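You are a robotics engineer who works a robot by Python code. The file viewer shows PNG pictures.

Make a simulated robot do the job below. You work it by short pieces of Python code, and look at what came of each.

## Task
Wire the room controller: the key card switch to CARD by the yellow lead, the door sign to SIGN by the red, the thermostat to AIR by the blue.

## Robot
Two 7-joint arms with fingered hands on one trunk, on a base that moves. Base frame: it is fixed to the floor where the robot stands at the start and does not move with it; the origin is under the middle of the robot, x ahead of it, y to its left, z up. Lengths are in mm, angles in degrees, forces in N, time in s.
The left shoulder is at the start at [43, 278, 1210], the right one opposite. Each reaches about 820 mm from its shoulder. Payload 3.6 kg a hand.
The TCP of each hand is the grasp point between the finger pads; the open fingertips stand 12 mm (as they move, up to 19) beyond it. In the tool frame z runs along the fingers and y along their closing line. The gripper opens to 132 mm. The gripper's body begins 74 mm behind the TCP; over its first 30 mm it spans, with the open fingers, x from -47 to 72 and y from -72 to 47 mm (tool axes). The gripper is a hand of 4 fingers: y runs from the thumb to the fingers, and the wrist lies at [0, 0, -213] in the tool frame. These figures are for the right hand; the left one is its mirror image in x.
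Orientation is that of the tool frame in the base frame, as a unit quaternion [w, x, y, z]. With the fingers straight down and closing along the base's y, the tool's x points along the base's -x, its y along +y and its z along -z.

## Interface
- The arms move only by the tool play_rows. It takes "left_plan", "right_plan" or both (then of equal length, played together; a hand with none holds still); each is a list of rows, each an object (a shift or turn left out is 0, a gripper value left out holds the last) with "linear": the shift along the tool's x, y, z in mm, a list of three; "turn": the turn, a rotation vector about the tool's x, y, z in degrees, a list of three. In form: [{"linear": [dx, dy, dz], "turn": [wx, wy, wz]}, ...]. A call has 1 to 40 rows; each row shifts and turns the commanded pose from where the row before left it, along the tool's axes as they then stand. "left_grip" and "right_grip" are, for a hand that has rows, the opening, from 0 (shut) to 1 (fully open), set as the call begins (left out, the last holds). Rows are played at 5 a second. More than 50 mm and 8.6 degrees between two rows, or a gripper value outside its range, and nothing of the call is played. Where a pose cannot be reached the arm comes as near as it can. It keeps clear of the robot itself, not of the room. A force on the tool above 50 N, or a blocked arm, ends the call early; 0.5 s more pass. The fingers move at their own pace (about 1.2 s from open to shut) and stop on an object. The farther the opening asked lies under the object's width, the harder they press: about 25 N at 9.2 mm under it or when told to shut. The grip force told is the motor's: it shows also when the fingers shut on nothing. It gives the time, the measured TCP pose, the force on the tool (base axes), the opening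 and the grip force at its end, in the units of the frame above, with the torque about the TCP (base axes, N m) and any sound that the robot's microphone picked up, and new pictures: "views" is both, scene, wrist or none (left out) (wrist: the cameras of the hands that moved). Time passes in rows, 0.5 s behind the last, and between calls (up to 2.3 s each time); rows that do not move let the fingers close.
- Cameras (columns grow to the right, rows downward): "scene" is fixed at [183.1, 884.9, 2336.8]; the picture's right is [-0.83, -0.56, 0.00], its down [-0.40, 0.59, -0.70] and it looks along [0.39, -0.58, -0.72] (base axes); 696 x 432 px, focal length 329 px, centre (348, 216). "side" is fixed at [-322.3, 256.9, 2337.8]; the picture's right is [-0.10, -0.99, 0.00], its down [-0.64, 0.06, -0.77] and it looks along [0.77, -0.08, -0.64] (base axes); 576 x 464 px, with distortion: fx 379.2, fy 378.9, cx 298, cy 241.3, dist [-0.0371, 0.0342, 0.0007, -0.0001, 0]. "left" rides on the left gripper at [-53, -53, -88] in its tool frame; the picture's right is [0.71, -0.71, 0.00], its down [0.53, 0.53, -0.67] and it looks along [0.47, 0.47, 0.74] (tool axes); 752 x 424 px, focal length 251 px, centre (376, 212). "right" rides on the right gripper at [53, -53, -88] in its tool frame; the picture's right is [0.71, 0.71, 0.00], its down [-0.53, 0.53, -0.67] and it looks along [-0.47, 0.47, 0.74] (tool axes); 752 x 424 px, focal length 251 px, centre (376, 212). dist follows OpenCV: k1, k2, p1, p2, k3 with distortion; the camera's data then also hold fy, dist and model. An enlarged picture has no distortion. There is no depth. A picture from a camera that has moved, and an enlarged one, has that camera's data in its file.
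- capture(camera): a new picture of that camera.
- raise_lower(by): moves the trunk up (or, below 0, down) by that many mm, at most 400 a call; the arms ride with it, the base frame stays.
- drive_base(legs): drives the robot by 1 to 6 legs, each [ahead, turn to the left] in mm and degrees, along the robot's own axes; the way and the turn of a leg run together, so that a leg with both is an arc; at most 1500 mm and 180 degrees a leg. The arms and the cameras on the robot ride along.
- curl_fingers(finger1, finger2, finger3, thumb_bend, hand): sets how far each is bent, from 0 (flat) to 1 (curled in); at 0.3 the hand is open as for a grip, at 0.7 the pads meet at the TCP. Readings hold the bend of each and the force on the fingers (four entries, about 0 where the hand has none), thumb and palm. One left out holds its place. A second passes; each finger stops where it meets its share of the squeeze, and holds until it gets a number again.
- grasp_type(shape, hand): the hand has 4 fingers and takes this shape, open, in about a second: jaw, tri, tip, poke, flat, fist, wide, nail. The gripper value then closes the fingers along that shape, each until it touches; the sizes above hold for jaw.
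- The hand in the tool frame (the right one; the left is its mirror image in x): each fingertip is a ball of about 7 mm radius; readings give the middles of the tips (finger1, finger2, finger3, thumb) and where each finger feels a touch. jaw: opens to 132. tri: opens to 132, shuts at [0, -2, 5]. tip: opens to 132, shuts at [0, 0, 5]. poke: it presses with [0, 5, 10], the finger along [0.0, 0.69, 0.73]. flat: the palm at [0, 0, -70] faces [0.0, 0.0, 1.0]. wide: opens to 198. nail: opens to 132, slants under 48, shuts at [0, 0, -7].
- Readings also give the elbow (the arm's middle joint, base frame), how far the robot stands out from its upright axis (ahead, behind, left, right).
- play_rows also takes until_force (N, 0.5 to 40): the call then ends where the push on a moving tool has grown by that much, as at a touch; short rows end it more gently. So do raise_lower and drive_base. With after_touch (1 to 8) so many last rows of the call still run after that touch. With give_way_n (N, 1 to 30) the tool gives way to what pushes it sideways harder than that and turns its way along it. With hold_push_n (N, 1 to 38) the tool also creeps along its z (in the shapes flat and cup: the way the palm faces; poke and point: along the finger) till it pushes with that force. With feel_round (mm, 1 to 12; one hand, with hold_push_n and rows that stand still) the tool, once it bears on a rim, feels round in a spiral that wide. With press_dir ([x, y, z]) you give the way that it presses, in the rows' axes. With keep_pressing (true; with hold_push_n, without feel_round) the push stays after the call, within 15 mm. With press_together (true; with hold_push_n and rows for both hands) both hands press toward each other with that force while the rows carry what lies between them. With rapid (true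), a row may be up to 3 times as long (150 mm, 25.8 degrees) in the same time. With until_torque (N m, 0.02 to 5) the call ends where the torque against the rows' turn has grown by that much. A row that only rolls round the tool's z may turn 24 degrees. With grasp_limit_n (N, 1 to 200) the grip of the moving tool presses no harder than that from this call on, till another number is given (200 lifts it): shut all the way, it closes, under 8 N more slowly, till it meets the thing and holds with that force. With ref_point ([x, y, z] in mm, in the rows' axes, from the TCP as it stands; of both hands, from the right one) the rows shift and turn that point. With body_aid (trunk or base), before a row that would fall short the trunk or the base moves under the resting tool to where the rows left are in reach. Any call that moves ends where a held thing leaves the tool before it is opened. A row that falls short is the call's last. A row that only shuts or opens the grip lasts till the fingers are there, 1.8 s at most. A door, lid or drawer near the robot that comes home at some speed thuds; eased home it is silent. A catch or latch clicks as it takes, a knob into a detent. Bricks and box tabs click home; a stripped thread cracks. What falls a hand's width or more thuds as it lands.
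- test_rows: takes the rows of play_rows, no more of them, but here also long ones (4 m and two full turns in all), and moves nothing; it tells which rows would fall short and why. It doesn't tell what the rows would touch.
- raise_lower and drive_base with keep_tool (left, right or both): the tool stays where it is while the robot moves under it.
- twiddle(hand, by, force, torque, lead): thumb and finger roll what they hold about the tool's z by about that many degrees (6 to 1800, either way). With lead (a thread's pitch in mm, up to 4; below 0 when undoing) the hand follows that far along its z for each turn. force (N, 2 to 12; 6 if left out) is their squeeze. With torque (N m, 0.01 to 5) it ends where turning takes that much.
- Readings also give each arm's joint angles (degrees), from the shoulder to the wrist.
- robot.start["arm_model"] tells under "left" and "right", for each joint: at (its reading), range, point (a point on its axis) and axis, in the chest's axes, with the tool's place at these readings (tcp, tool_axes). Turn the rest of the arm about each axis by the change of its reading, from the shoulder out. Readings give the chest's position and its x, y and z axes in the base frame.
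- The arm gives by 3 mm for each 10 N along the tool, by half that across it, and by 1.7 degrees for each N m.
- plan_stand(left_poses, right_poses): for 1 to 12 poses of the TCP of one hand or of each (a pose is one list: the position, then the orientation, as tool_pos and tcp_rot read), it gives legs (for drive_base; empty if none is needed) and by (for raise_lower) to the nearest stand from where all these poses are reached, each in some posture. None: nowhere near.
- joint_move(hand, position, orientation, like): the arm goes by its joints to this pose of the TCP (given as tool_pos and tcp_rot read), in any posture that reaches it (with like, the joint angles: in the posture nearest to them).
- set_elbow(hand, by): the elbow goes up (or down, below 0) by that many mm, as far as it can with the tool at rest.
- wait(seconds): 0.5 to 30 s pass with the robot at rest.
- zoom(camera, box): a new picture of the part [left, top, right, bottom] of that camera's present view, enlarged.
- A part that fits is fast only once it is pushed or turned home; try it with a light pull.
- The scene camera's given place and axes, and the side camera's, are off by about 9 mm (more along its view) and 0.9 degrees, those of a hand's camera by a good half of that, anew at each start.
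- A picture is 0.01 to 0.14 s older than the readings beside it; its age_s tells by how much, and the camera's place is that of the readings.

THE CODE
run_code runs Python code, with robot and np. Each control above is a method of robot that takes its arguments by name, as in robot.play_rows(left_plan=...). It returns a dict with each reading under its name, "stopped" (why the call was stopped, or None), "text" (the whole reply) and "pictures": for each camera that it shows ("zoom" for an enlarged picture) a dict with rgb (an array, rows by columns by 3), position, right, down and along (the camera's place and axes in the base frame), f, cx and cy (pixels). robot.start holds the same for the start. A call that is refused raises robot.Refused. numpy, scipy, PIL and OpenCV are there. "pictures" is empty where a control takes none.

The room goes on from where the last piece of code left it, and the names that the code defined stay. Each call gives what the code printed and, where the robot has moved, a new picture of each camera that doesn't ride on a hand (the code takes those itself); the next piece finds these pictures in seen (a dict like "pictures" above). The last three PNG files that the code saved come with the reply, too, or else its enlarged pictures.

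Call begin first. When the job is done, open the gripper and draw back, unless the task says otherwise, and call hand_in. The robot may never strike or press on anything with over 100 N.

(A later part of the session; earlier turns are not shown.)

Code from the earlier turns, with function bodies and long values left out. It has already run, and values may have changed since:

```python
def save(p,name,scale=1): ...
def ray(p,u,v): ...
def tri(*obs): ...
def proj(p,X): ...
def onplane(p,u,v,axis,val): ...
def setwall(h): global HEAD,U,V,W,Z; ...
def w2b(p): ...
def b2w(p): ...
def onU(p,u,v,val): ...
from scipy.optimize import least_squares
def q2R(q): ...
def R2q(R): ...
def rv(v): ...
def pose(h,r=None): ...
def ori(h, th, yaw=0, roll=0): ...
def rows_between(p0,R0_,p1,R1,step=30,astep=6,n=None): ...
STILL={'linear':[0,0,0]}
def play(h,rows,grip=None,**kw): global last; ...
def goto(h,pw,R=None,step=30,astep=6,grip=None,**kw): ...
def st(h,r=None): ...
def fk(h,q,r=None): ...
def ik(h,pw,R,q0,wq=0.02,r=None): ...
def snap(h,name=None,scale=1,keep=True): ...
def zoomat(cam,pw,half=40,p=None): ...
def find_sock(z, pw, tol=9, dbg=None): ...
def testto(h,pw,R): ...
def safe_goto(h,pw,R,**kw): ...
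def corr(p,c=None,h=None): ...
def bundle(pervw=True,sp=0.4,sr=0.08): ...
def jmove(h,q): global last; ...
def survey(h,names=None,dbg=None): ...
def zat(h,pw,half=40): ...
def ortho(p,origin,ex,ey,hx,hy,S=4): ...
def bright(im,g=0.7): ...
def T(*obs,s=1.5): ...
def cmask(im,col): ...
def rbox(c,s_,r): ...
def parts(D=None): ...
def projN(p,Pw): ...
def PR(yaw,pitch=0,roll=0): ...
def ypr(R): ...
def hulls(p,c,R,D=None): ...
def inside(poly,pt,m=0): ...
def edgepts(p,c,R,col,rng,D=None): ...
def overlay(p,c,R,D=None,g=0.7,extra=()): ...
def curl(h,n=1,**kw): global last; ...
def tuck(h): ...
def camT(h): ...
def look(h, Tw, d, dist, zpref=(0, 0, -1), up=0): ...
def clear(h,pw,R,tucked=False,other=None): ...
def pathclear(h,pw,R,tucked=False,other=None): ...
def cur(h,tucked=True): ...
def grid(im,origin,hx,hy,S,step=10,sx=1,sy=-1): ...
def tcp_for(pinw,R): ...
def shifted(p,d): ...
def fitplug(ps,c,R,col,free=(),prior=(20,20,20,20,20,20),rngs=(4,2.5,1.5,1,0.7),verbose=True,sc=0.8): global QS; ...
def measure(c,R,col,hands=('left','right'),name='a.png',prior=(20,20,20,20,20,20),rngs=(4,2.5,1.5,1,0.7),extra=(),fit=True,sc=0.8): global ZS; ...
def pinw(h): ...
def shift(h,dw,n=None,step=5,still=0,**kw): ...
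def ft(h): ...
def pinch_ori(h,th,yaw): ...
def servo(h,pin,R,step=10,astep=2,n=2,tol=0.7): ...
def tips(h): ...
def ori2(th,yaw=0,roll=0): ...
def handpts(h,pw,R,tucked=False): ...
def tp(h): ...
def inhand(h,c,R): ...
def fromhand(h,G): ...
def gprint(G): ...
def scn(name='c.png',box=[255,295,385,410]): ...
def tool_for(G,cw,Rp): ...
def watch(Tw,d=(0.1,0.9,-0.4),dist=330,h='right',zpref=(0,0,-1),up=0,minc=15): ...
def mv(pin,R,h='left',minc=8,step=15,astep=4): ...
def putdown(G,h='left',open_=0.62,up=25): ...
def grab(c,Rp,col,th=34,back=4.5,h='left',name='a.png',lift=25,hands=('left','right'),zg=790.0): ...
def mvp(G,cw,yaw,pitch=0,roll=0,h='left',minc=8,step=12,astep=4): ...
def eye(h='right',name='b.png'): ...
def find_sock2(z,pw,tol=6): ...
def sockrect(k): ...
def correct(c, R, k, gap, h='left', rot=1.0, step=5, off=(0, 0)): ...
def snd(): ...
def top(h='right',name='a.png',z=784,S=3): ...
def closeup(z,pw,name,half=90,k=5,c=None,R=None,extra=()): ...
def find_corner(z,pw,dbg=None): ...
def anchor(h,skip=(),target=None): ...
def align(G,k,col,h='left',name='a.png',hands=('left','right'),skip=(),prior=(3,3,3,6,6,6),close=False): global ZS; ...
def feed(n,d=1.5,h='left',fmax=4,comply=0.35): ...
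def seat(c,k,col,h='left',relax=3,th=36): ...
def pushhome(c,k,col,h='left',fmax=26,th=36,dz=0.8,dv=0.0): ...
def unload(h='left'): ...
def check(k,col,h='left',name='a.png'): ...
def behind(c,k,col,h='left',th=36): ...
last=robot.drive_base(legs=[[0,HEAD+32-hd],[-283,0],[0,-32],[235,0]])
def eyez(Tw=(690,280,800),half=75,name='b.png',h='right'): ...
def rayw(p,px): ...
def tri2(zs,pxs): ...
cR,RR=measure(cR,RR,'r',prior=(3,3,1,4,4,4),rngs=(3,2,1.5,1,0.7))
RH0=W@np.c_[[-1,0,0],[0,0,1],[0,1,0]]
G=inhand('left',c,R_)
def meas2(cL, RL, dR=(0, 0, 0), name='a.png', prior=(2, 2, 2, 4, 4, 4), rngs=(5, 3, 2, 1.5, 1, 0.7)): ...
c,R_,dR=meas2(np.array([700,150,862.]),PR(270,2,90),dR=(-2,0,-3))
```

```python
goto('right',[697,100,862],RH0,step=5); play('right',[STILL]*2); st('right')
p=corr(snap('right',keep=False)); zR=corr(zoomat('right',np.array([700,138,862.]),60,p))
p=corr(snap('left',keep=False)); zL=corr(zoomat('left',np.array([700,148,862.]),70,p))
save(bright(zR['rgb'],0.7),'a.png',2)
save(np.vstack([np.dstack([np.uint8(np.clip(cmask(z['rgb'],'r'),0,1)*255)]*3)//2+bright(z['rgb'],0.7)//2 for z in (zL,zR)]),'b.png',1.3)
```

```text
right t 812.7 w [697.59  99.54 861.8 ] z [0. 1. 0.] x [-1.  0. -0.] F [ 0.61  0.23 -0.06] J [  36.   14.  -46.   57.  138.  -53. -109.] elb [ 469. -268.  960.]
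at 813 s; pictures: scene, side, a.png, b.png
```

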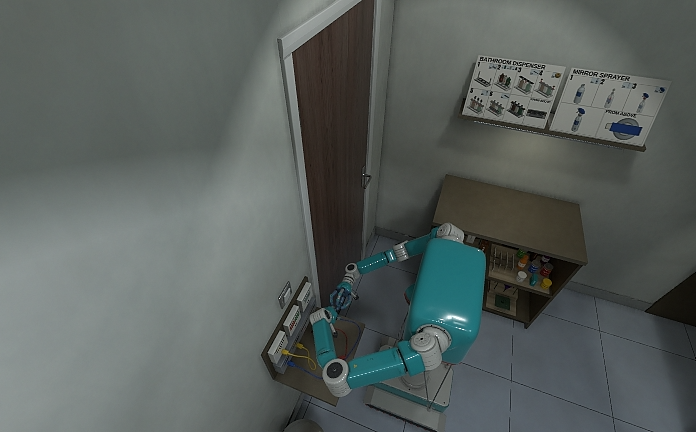

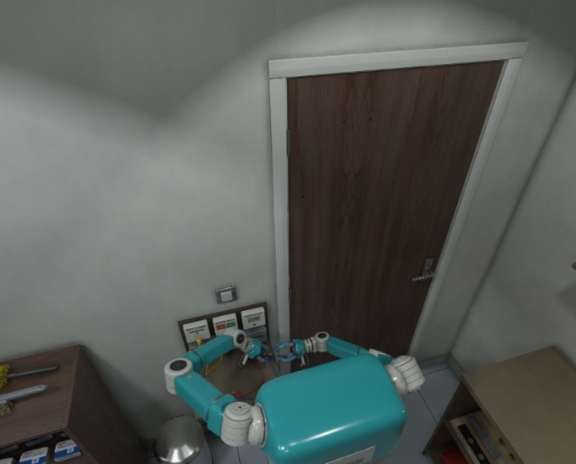

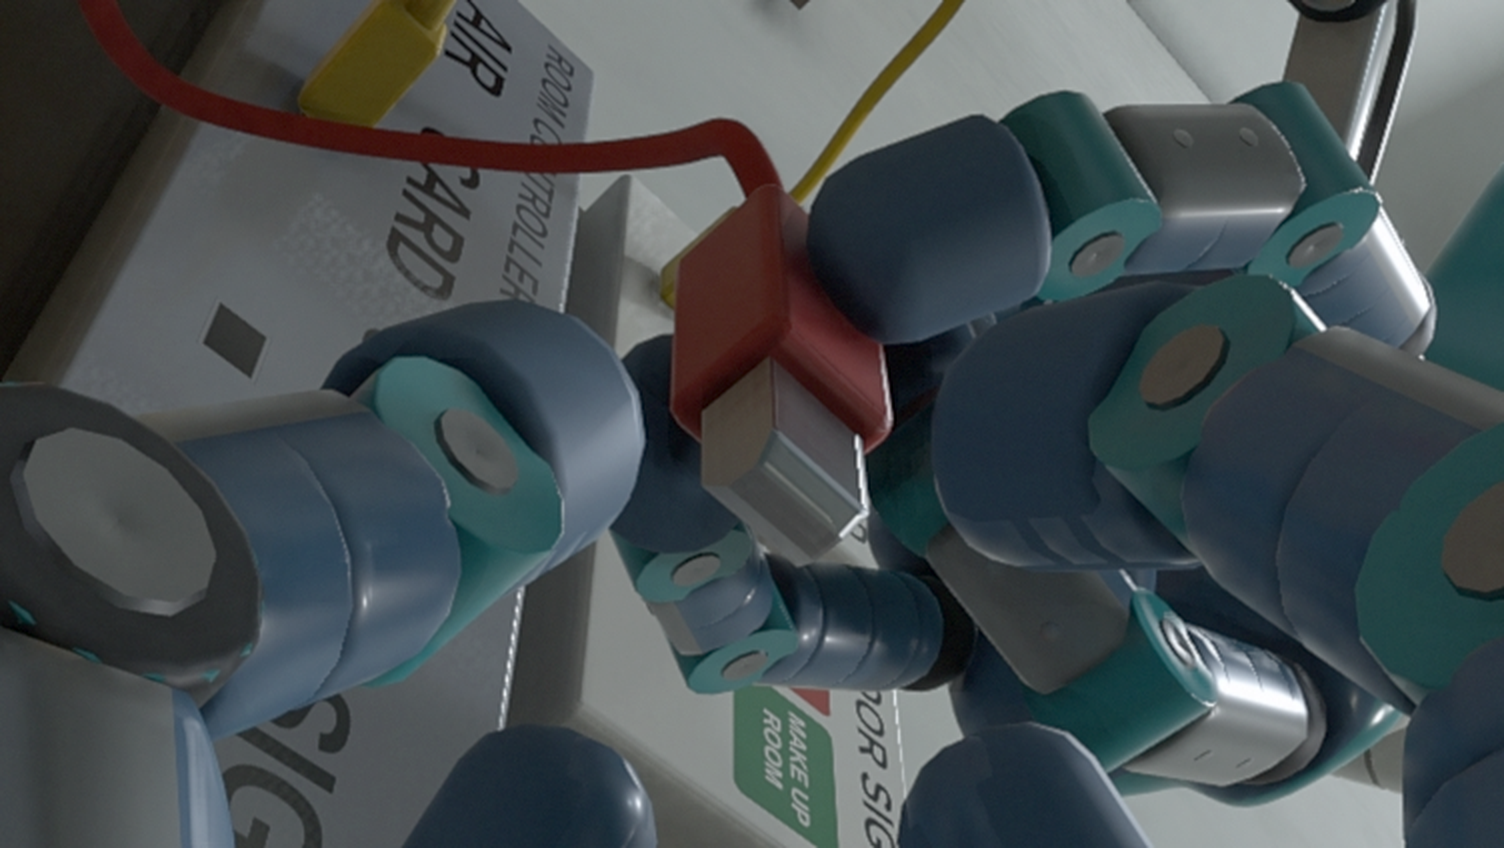

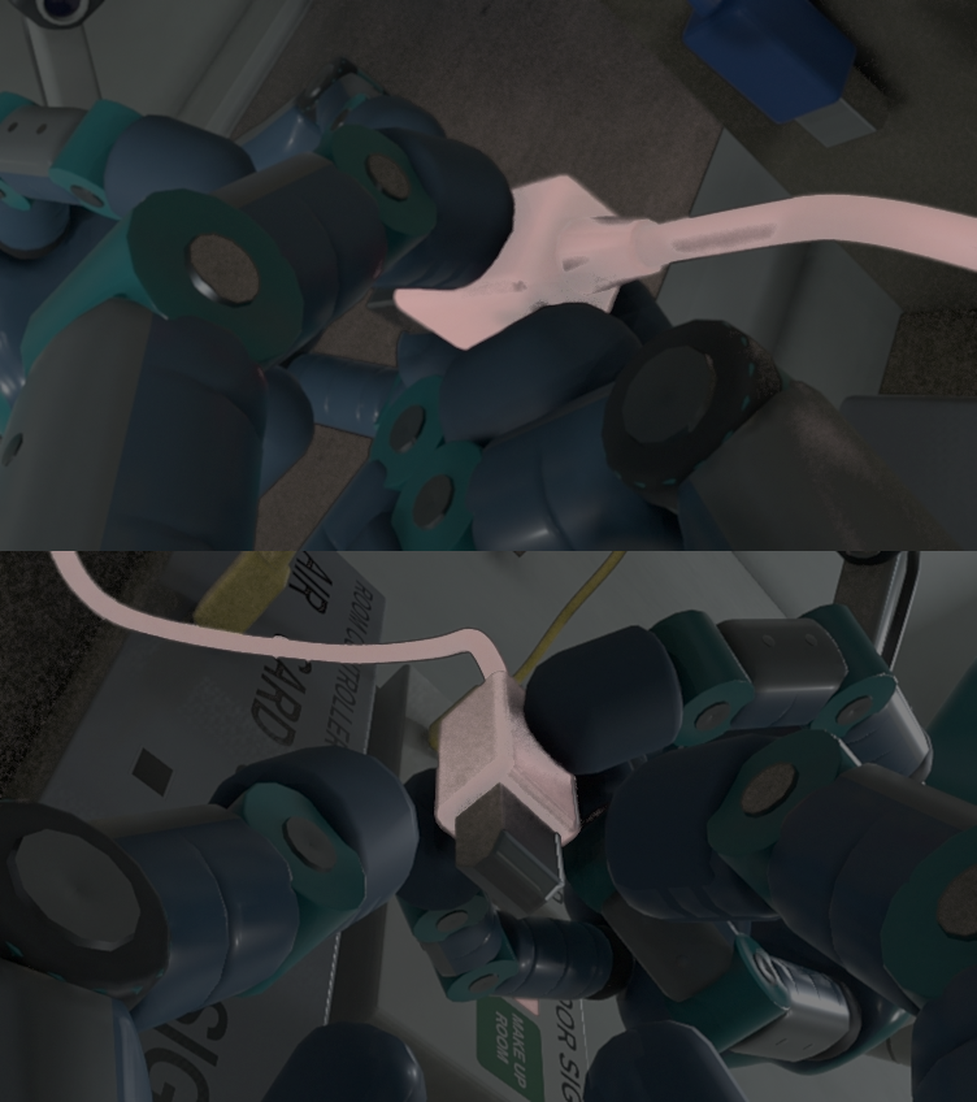

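```python
def pnp(z,X,U,c,R,s=2):
    X=np.array(X,float);U=np.array(U,float)/s
    f=lambda x:(projN(z,X@(R@rv(x[3:])).T+c+x[:3])-U).ravel()
    r=least_squares(f,np.zeros(6)); x=r.x; print('res px',np.round(r.fun,1))
    return c+x[:3],R@rv(x[3:])
X=[(14.08,-4,-6),(14.08,4,-6),(14.08,-4,6),(-13.5,-6.4,-7.5),(-13.6,6.5,-7.6),(13.6,6.5,-7.6),(13.6,-6.5,7.6),(13.5,-6.3,-7.4)]
U=[(773,359),(703,411),(857,437),(770,185),(679,263),(672,412),(891,428),(783,322)]
cP,RP=pnp(zR,X,U,np.array([700,150,862.]),PR(270))
print(cP,ypr(RP))
p,Rt=pose('right'); Rw=W.T@Rt
print('contact in right tool',Rw.T@(cP+RP[:,0]*21-b2w(p)))
for x in (22,23,24,25): print(x,projN(zR,np.array([(x,-4,-6),(x,4,-6),(x,-4,6)])@RP.T+cP)*2)
cl,Rl=measure(np.array([701,150,861.]),PR(270,2,90),'r',hands=('left',),prior=(2,2,2,3,3,3),rngs=(2,1.5,1,0.7),sc=0.1,name='b.png')
save(overlay(zR,cP,RP@rv([90,0,0])),'a.png',1.5)
```

```text
res px [-0.9 -1.8  1.4 -1.2  1.   0.6  0.5 -0.7 -1.   0.6  0.9 -0.5 -0.1  1.
 -1.7  2. ]
[700.97 158.25 866.13] [-89.86   1.21  -1.77]
contact in right tool [-3.28  4.72 37.73]
22 [[773.76 404.56]
 [705.89 458.63]
 [864.87 488.44]]
23 [[774.11 411.04]
 [705.9  465.21]
 [865.63 495.06]]
24 [[774.46 417.58]
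 [705.92 471.86]
 [866.4  501.74]]
25 [[774.81 424.18]
 [705.93 478.56]
 [867.17 508.49]]
plug c [700.59 150.53 860.56] ypr [-90.94   1.78  88.27] n [47] res 0.06 sd [0.44 0.76 0.41 1.26 1.09 0.77] camshift [ 0. -0.  0.] {}
at 813 s; pictures: b.png, a.png
```

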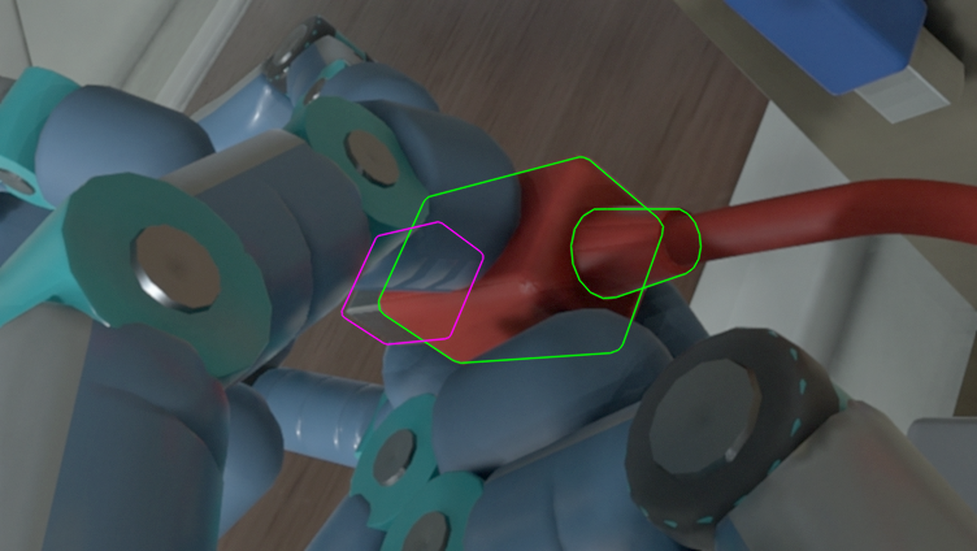

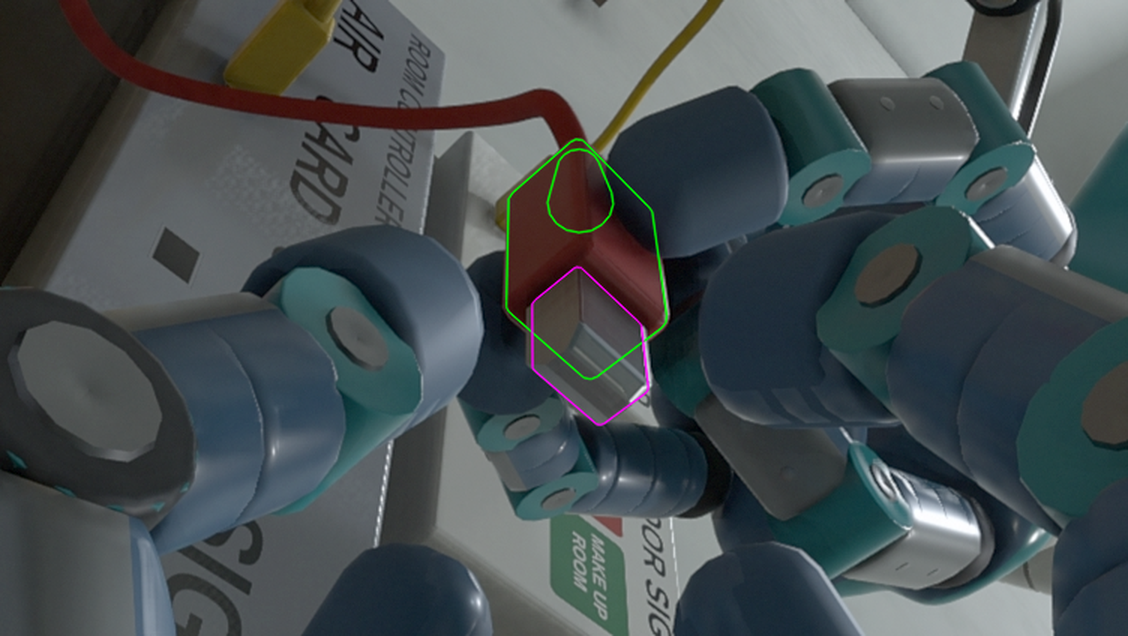

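```python
def rc(a,b=None,c_=None,d=None):
    b=a if b is None else b; c_=a if c_ is None else c_; d=a if d is None else d
    curl('right',1,finger1=a,finger2=b,finger3=c_,thumb_bend=d); print('R tips',last['right_fingertips'],'ff',last['right_finger forces'],last.get('right_touch'),'| L ff',last['left_finger forces'])
rc(0.62)
goto('right',[699,112,864.2],RH0,step=4); play('right',[STILL]*2); st('right')
shift('right',(0,12,0),step=2,until_force=2); play('right',[STILL]*2); st('right'); rc(0.62)
p=corr(snap('right',keep=False)); zR=corr(zoomat('right',np.array([700,134,863.]),70,p))
p=corr(snap('left',keep=False)); zL=corr(zoomat('left',np.array([700,140,862.]),80,p))
save(bright(zR['rgb'],0.7),'a.png',2); save(bright(zL['rgb'],0.7),'b.png',1.5); scn('c.png',[300,285,370,340])
```

```text
R tips [[20.3, -0.5, 5.2], [-0.1, 20.4, 5.4], [-20.3, -0.3, 4.7], [0.6, -20.1, 4.6]] ff [0.0, 0.1, 0.0, 0.1, 0.1, 0.0] None | L ff [8.1, 0.0, 8.1, 0.1, 0.0, 0.1]
right t 815.3 w [698.59 112.83 865.  ] z [0. 1. 0.] x [-1.  0. -0.] F [ 0.23 -0.24 -0.04] J [  37.   12.  -46.   56.  137.  -53. -109.] elb [ 473. -258.  960.]
right t 817.3 w [698.53 124.5  863.6 ] z [0. 1. 0.] x [-1.  0. -0.] F [-0.11 -0.16  0.29] J [  38.   11.  -46.   54.  137.  -52. -109.] elb [ 475. -249.  960.]
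R tips [[20.3, -0.5, 5.2], [-0.1, 20.4, 5.4], [-20.3, -0.3, 4.7], [0.6, -20.1, 4.6]] ff [0.0, 0.0, 0.0, 0.0, 0.1, 0.1] None | L ff [8.1, 0.1, 8.1, 0.1, 0.1, 0.0]
at 818 s; pictures: scene, side, a.png, b.png, c.png
```

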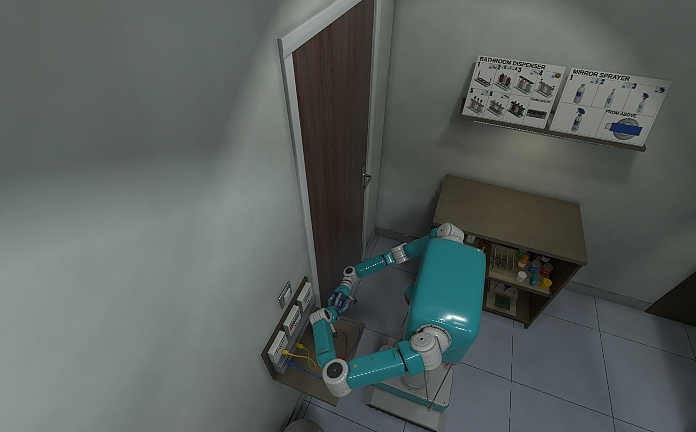

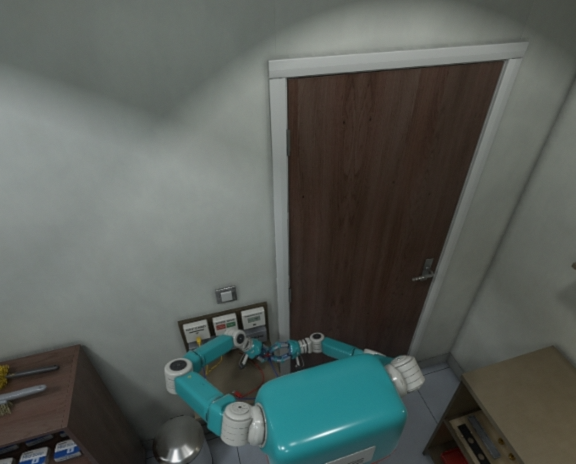

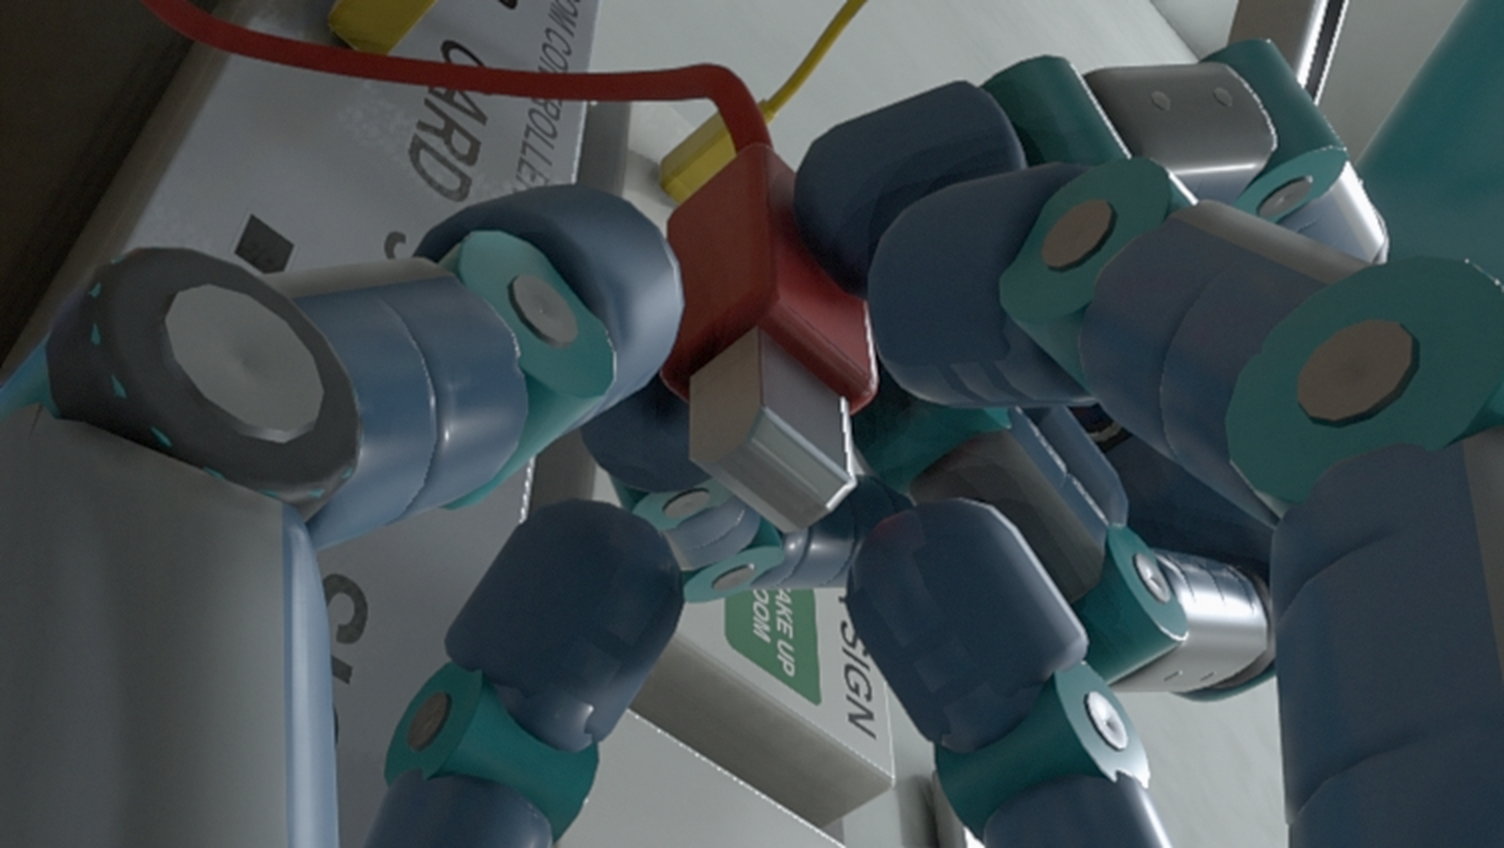

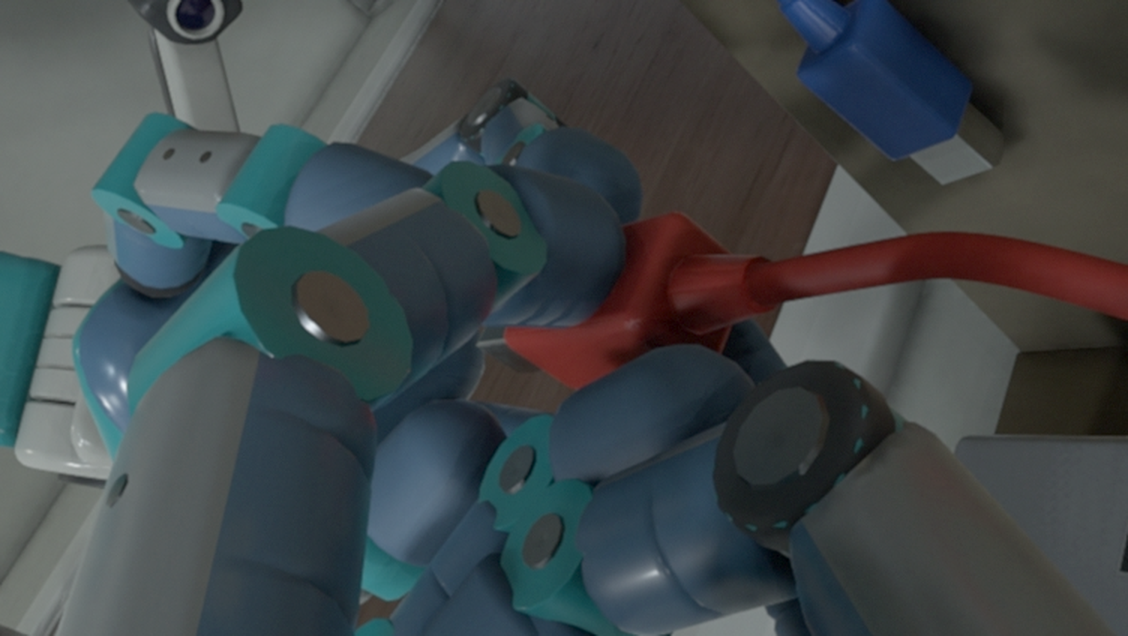

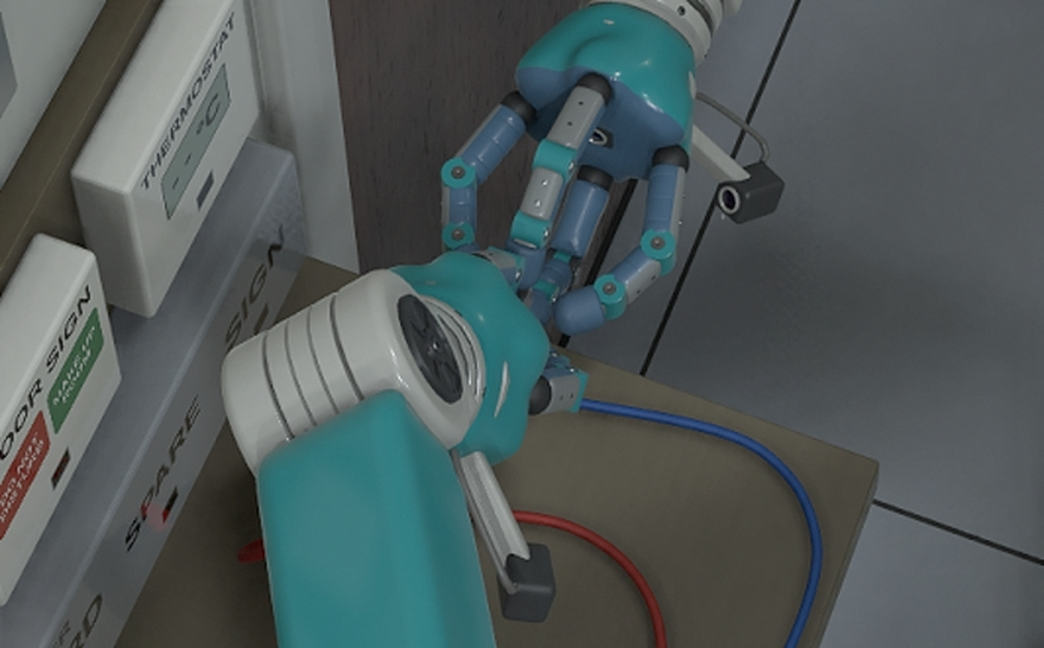

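```python
rc(0.645); rc(0.66); 
p=corr(snap('right',keep=False)); zR=corr(zoomat('right',np.array([700,134,863.]),60,p)); save(bright(zR['rgb'],0.7),'a.png',1.5)
if max(last['right_finger forces'])<1.5: rc(0.675)
p=corr(snap('right',keep=False)); zR=corr(zoomat('right',np.array([700,134,863.]),60,p)); save(bright(zR['rgb'],0.7),'b.png',1.5)
st('right'); tp('left')
```

```text
R tips [[16.0, 0.4, 5.0], [-0.5, 16.4, 4.7], [-16.6, -0.2, 4.6], [0.4, -17.7, 5.0]] ff [0.1, 0.0, 0.0, 0.0, 0.0, 0.0] None | L ff [8.1, 0.0, 8.0, 0.0, 0.0, 0.1]
R tips [[13.4, -0.1, 5.4], [0.3, 14.4, 5.5], [-13.3, -0.5, 5.2], [-0.4, -14.3, 4.8]] ff [0.0, 0.1, 0.0, 0.0, 0.0, 0.1] None | L ff [8.1, 0.0, 8.2, 0.0, 0.0, 0.1]
R tips [[11.7, -0.2, 4.6], [0.3, 12.3, 5.0], [-11.5, 0.0, 4.8], [0.2, -12.0, 5.6]] ff [0.0, 0.3, 0.0, 0.0, 0.2, 0.0] None | L ff [8.1, 0.0, 8.1, 0.0, 0.1, 0.0]
right t 821.3 w [698.51 124.4  863.5 ] z [0. 1. 0.] x [-1.  0. -0.] F [-0.14 -0.11  0.06] J [  38.   11.  -46.   54.  137.  -52. -109.] elb [ 475. -249.  960.]
pin [699.53 156.8  863.83] F [ 0.06  0.29 -0.64] f1 [-10.6, 0.3, 3.6] f3 [11.7, 0.6, 3.6] ff [8.1, 0.0, 8.1, 0.0, 0.1, 0.0] [[-6.6, -0.5, 3.9], None, [7.4, 0.3, 3.6], None]
at 821 s; pictures: scene, side, a.png, b.png
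```

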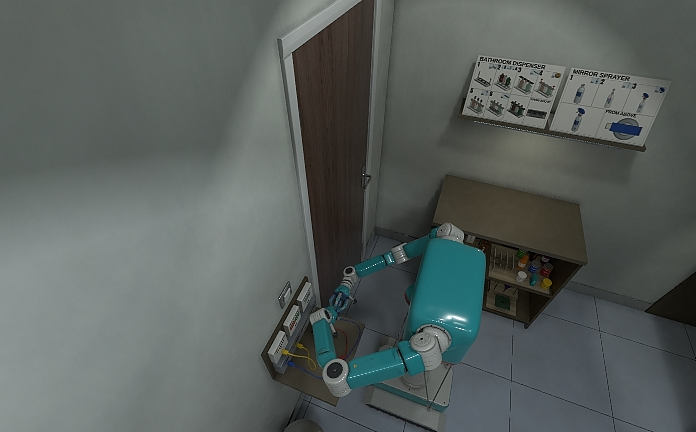

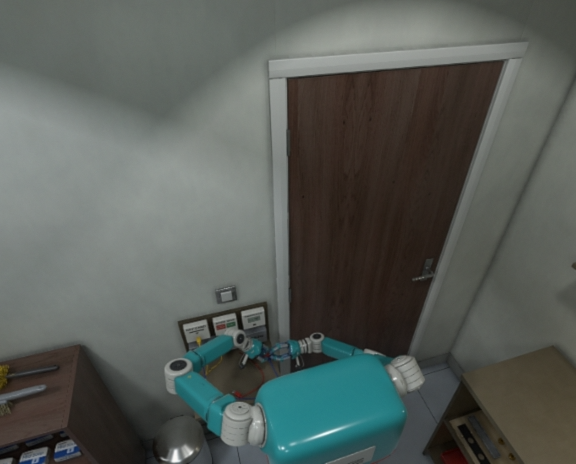

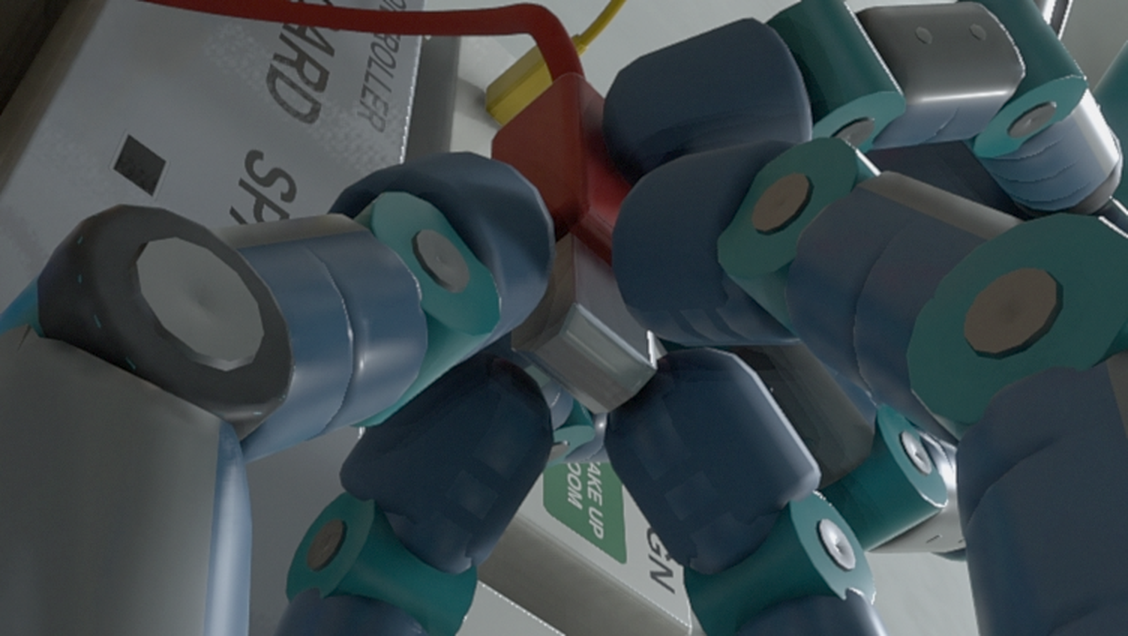

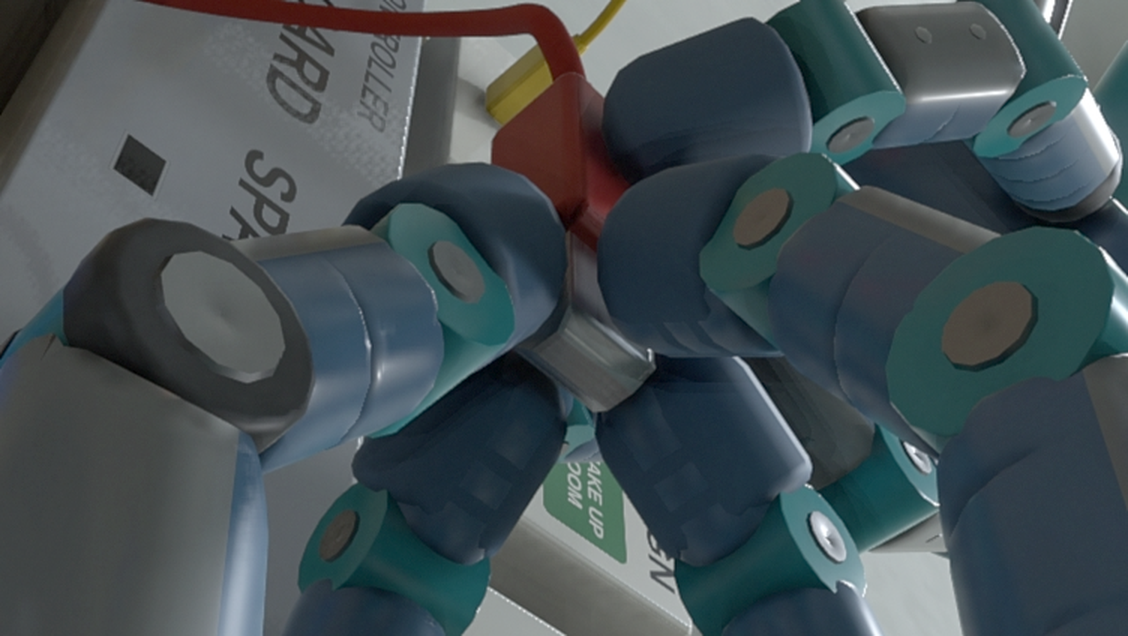

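```python
for i in range(6):
    shift('right',(0,1,0.2 if i<2 else 0),n=1,still=3); F=b2w(last['right_mean force']); print(i,b2w(pose('right')[0]),F,last['right_finger forces'],last.get('right_touch'),'L',b2w(last['left_ft_force']))
    if F[1]<-0.7: break
p=corr(snap('right',keep=False)); zR=corr(zoomat('right',np.array([700,134,863.]),60,p)); save(bright(zR['rgb'],0.7),'b.png',1.5)
```

```text
0 [699.47 126.04 863.4 ] [0.23 0.08 0.4 ] [0.1, 0.5, 0.0, 0.0, 0.5, 0.0] [None, [0.3, 6.3, 5.8], None, [0.7, -6.3, 5.3]] L [-0.33  0.38 -0.5 ]
1 [699.42 126.25 865.1 ] [-0.03 -0.06 -0.21] [0.0, 0.6, 0.1, 0.1, 0.9, 0.1] [None, [0.4, 6.5, 4.1], None, [0.4, -7.1, 5.7]] L [-0.11  0.94  0.2 ]
2 [700.32 127.6  864.3 ] [ 0.16 -0.06 -0.21] [0.1, 0.8, 0.0, 0.0, 0.8, 0.0] [None, [-0.6, 5.9, 3.8], None, [0.0, -6.6, 6.4]] L [-0.19 -0.88  0.3 ]
3 [700.85 127.69 862.9 ] [-0.28 -0.3  -0.03] [0.3, 0.7, 0.1, 0.0, 0.9, 0.0] [None, [-0.5, 5.9, 4.5], None, [-0.3, -5.7, 5.1]] L [ 0.34  0.64 -0.6 ]
4 [700.83 127.59 862.9 ] [ 0.03 -0.19 -0.25] [0.2, 0.7, 0.1, 0.0, 0.8, 0.0] [None, [-0.1, 5.8, 3.6], None, [0.2, -6.0, 5.7]] L [ 0.33 -0.38  0.1 ]
5 [700.19 129.87 862.5 ] [-0.34 -1.17  0.04] [0.7, 0.7, 0.0, 0.0, 0.9, 0.0] [[8.7, 0.4, 9.1], [-0.8, 6.5, 3.7], None, [0.2, -6.8, 7.4]] L [ 0.61  1.91 -0.3 ]
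at 827 s; pictures: scene, side, b.png
```

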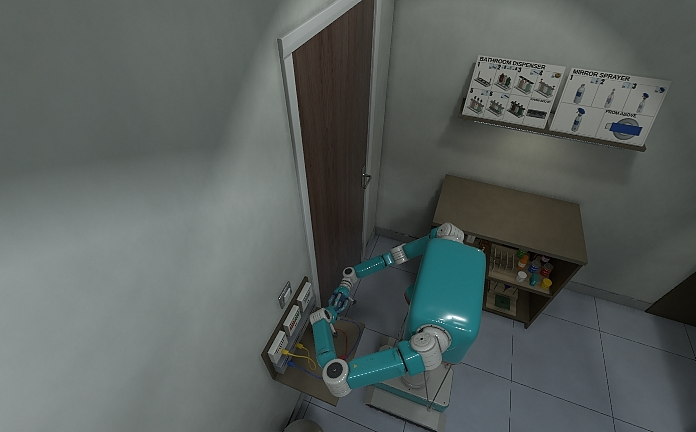

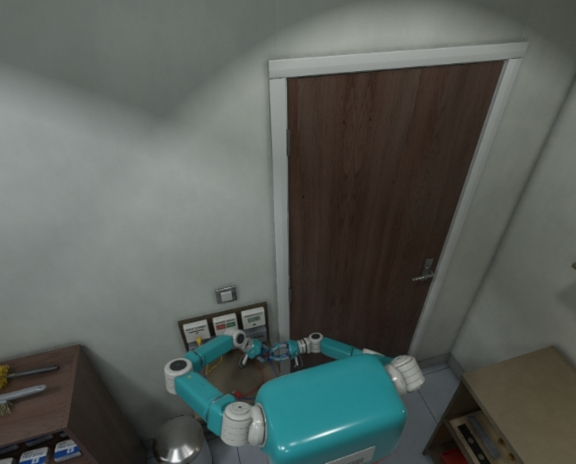

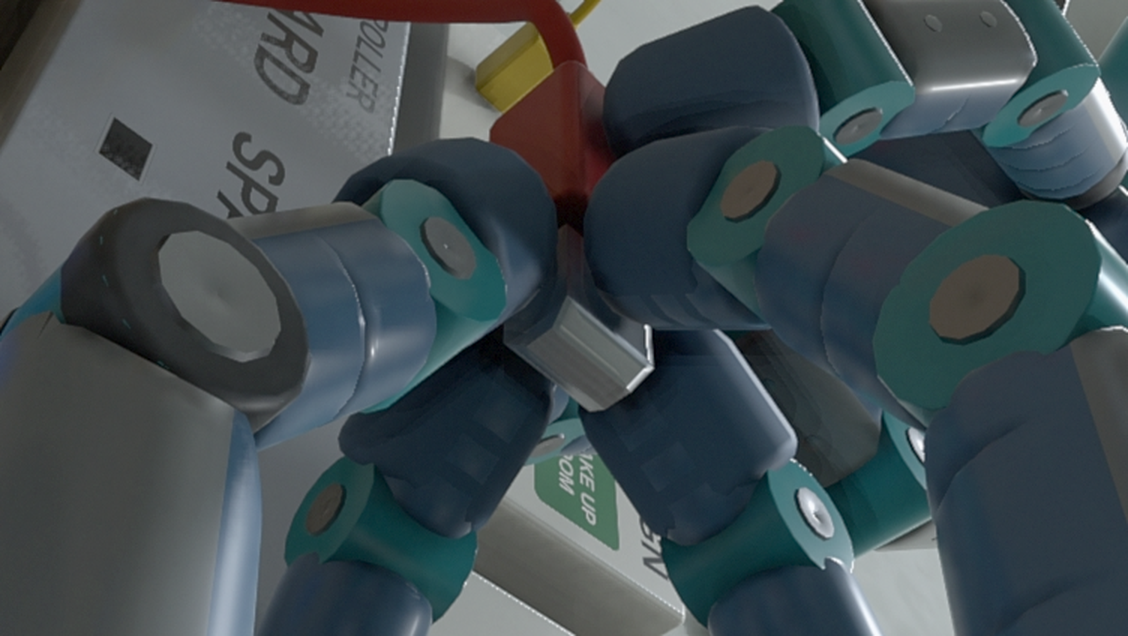

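```python
shift('right',(-0.3,-0.8,0),n=1,still=2)
rc(0.70); rc(0.78); play('right',[STILL]*3); st('right'); tp('left'); print(last['right_finger forces'],last['right_touch'],last['right_fingertips'])
p=corr(snap('right',keep=False)); zR=corr(zoomat('right',np.array([700,134,863.]),60,p)); save(bright(zR['rgb'],0.7),'b.png',1.5)
```

```text
R tips [[10.3, -0.1, 7.4], [-0.2, 12.4, 9.9], [-9.5, 0.3, 6.2], [-0.2, -9.9, 4.7]] ff [2.5, 3.0, 1.9, 0.0, 0.6, 0.0] [[6.3, -0.4, 8.4], [0.5, 8.0, 11.2], [-3.1, 0.4, 6.1], [-0.2, -4.4, 4.8]] | L ff [8.5, 0.0, 8.7, 0.1, 0.0, 0.0]
R tips [[8.6, -0.3, 5.3], [-0.6, 16.3, 10.2], [-7.9, -0.1, 4.0], [0.4, -3.3, 5.8]] ff [7.8, 8.0, 7.8, 0.0, 12.2, 0.0] [[6.1, 0.3, 7.3], [0.4, 12.1, 8.4], [-4.4, 0.0, 6.9], [-0.6, 0.7, 5.7]] | L ff [8.8, 0.0, 8.9, 0.0, 0.0, 0.0]
right t 831.3 w [701.03 128.06 862.5 ] z [ 0.01  1.   -0.  ] x [-1.    0.01  0.  ] F [-0.17 -3.54 -0.01] J [  38.   10.  -46.   54.  137.  -52. -109.] elb [ 477. -244.  962.]
pin [700.   155.67 865.33] F [0.02 3.33 0.81] f1 [-10.6, 0.3, 3.6] f3 [11.3, -0.1, 3.5] ff [8.7, 0.1, 8.8, 0.0, 0.0, 0.0] [[-6.6, -0.4, 4.0], None, [6.5, -0.1, 4.2], None]
[8.2, 8.0, 7.8, 0.1, 12.2, 0.1] [[6.1, 0.6, 7.8], [0.4, 12.8, 9.5], [-4.4, -0.5, 6.9], [-0.1, 1.6, 5.1]] [[8.6, -0.3, 5.3], [-0.6, 16.3, 10.2], [-7.9, -0.1, 4.0], [0.4, -3.3, 5.8]]
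at 831 s; pictures: scene, side, b.png
```

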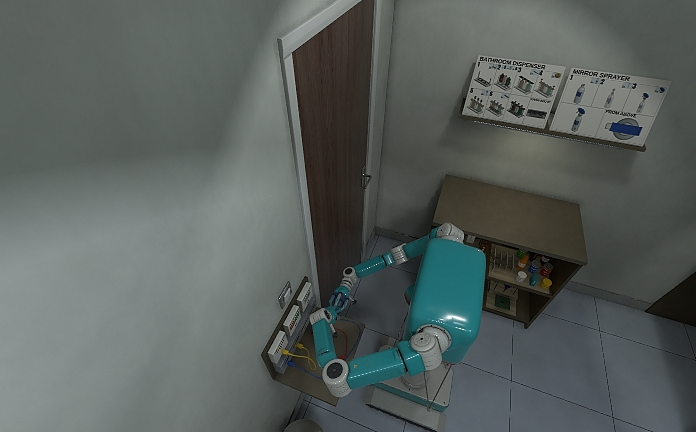

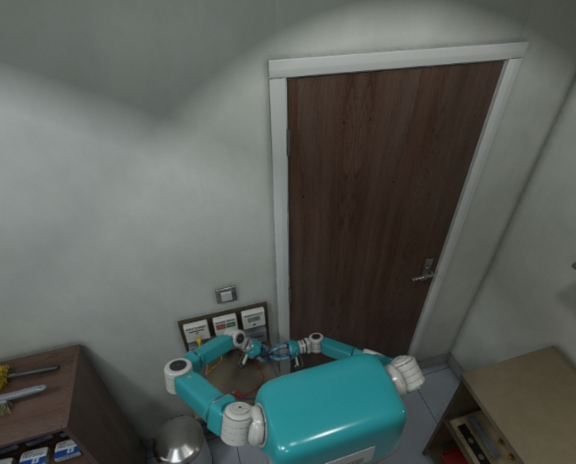

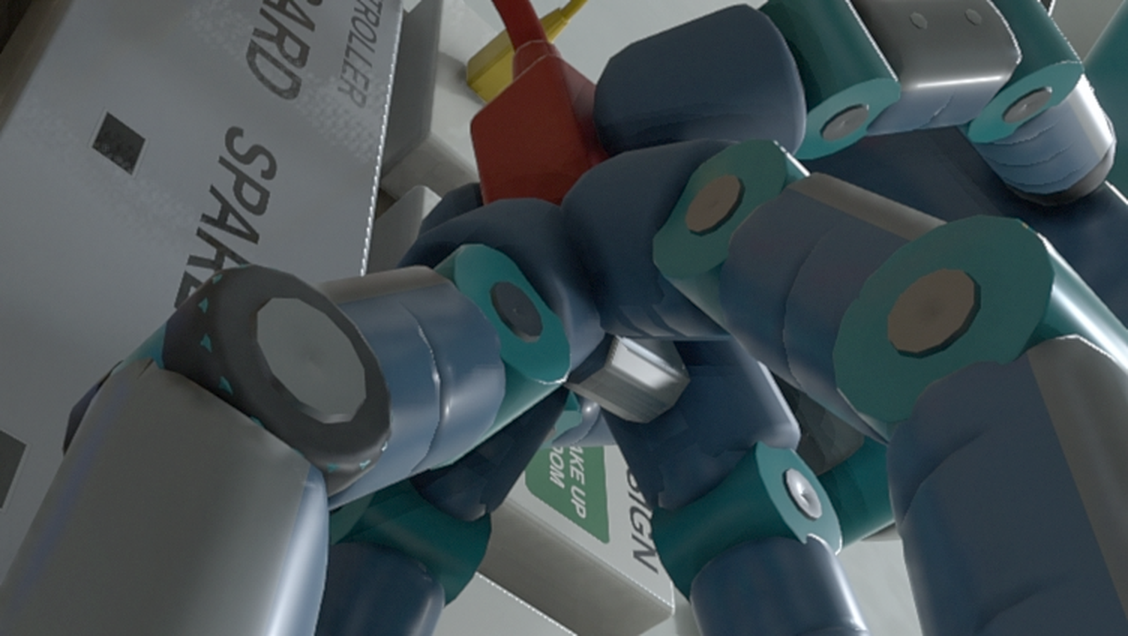

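```python
rc(0.64,0.70,0.64,0.66)
rc(0.63,0.685,0.63,0.63)
rc(0.62)
st('right'); tp('left')
p=corr(snap('right',keep=False)); zR=corr(zoomat('right',np.array([700,136,863.]),60,p)); save(bright(zR['rgb'],0.7),'a.png',2)
cl,Rl=measure(np.array([700.6,150.5,861.5]),PR(269,8,88),'r',hands=('left',),prior=(2,2,2,4,10,4),rngs=(3,2,1.5,1,0.7),sc=0.1,name='b.png')
```

```text
R tips [[15.4, -0.1, 5.0], [-0.4, 9.8, 6.4], [-18.0, 0.3, 4.0], [0.0, -8.8, 6.0]] ff [0.0, 5.4, 0.0, 0.0, 5.5, 0.0] [None, [0.2, 8.6, 13.3], None, [-0.1, -4.9, 7.8]] | L ff [8.8, 0.0, 8.7, 0.0, 0.0, 0.1]
R tips [[18.3, 0.4, 5.7], [0.5, 8.6, 6.1], [-18.1, -0.4, 5.8], [0.5, -18.9, 7.6]] ff [0.0, 2.9, 0.0, 0.0, 0.0, 0.1] [None, [-0.2, 7.0, 10.2], None, None] | L ff [8.5, 0.1, 8.5, 0.0, 0.0, 0.0]
R tips [[19.7, 0.2, 5.1], [0.6, 19.1, 5.2], [-20.4, 0.0, 4.9], [0.4, -20.4, 4.9]] ff [0.1, 0.1, 0.0, 0.0, 0.0, 0.1] None | L ff [8.5, 0.0, 8.5, 0.0, 0.0, 0.0]
right t 835.0 w [699.16 129.38 864.  ] z [0. 1. 0.] x [-1.  0. -0.] F [ 0.25 -0.66 -0.05] J [  38.   10.  -46.   54.  137.  -52. -109.] elb [ 477. -245.  962.]
pin [698.97 155.18 865.43] F [ 0.15  0.48 -0.48] f1 [-10.6, 0.3, 3.6] f3 [11.3, -0.1, 3.5] ff [8.5, 0.0, 8.5, 0.0, 0.0, 0.0] [[-7.1, -0.5, 3.9], None, [7.4, -0.5, 4.2], None]
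plug c [700.94 149.34 860.01] ypr [-94.35   7.08  84.37] n [55] res 0.09 sd [0.42 0.75 0.4  1.33 1.19 0.86] camshift [-0.  0.  0.] {}
at 835 s; pictures: scene, side, a.png, b.png
```

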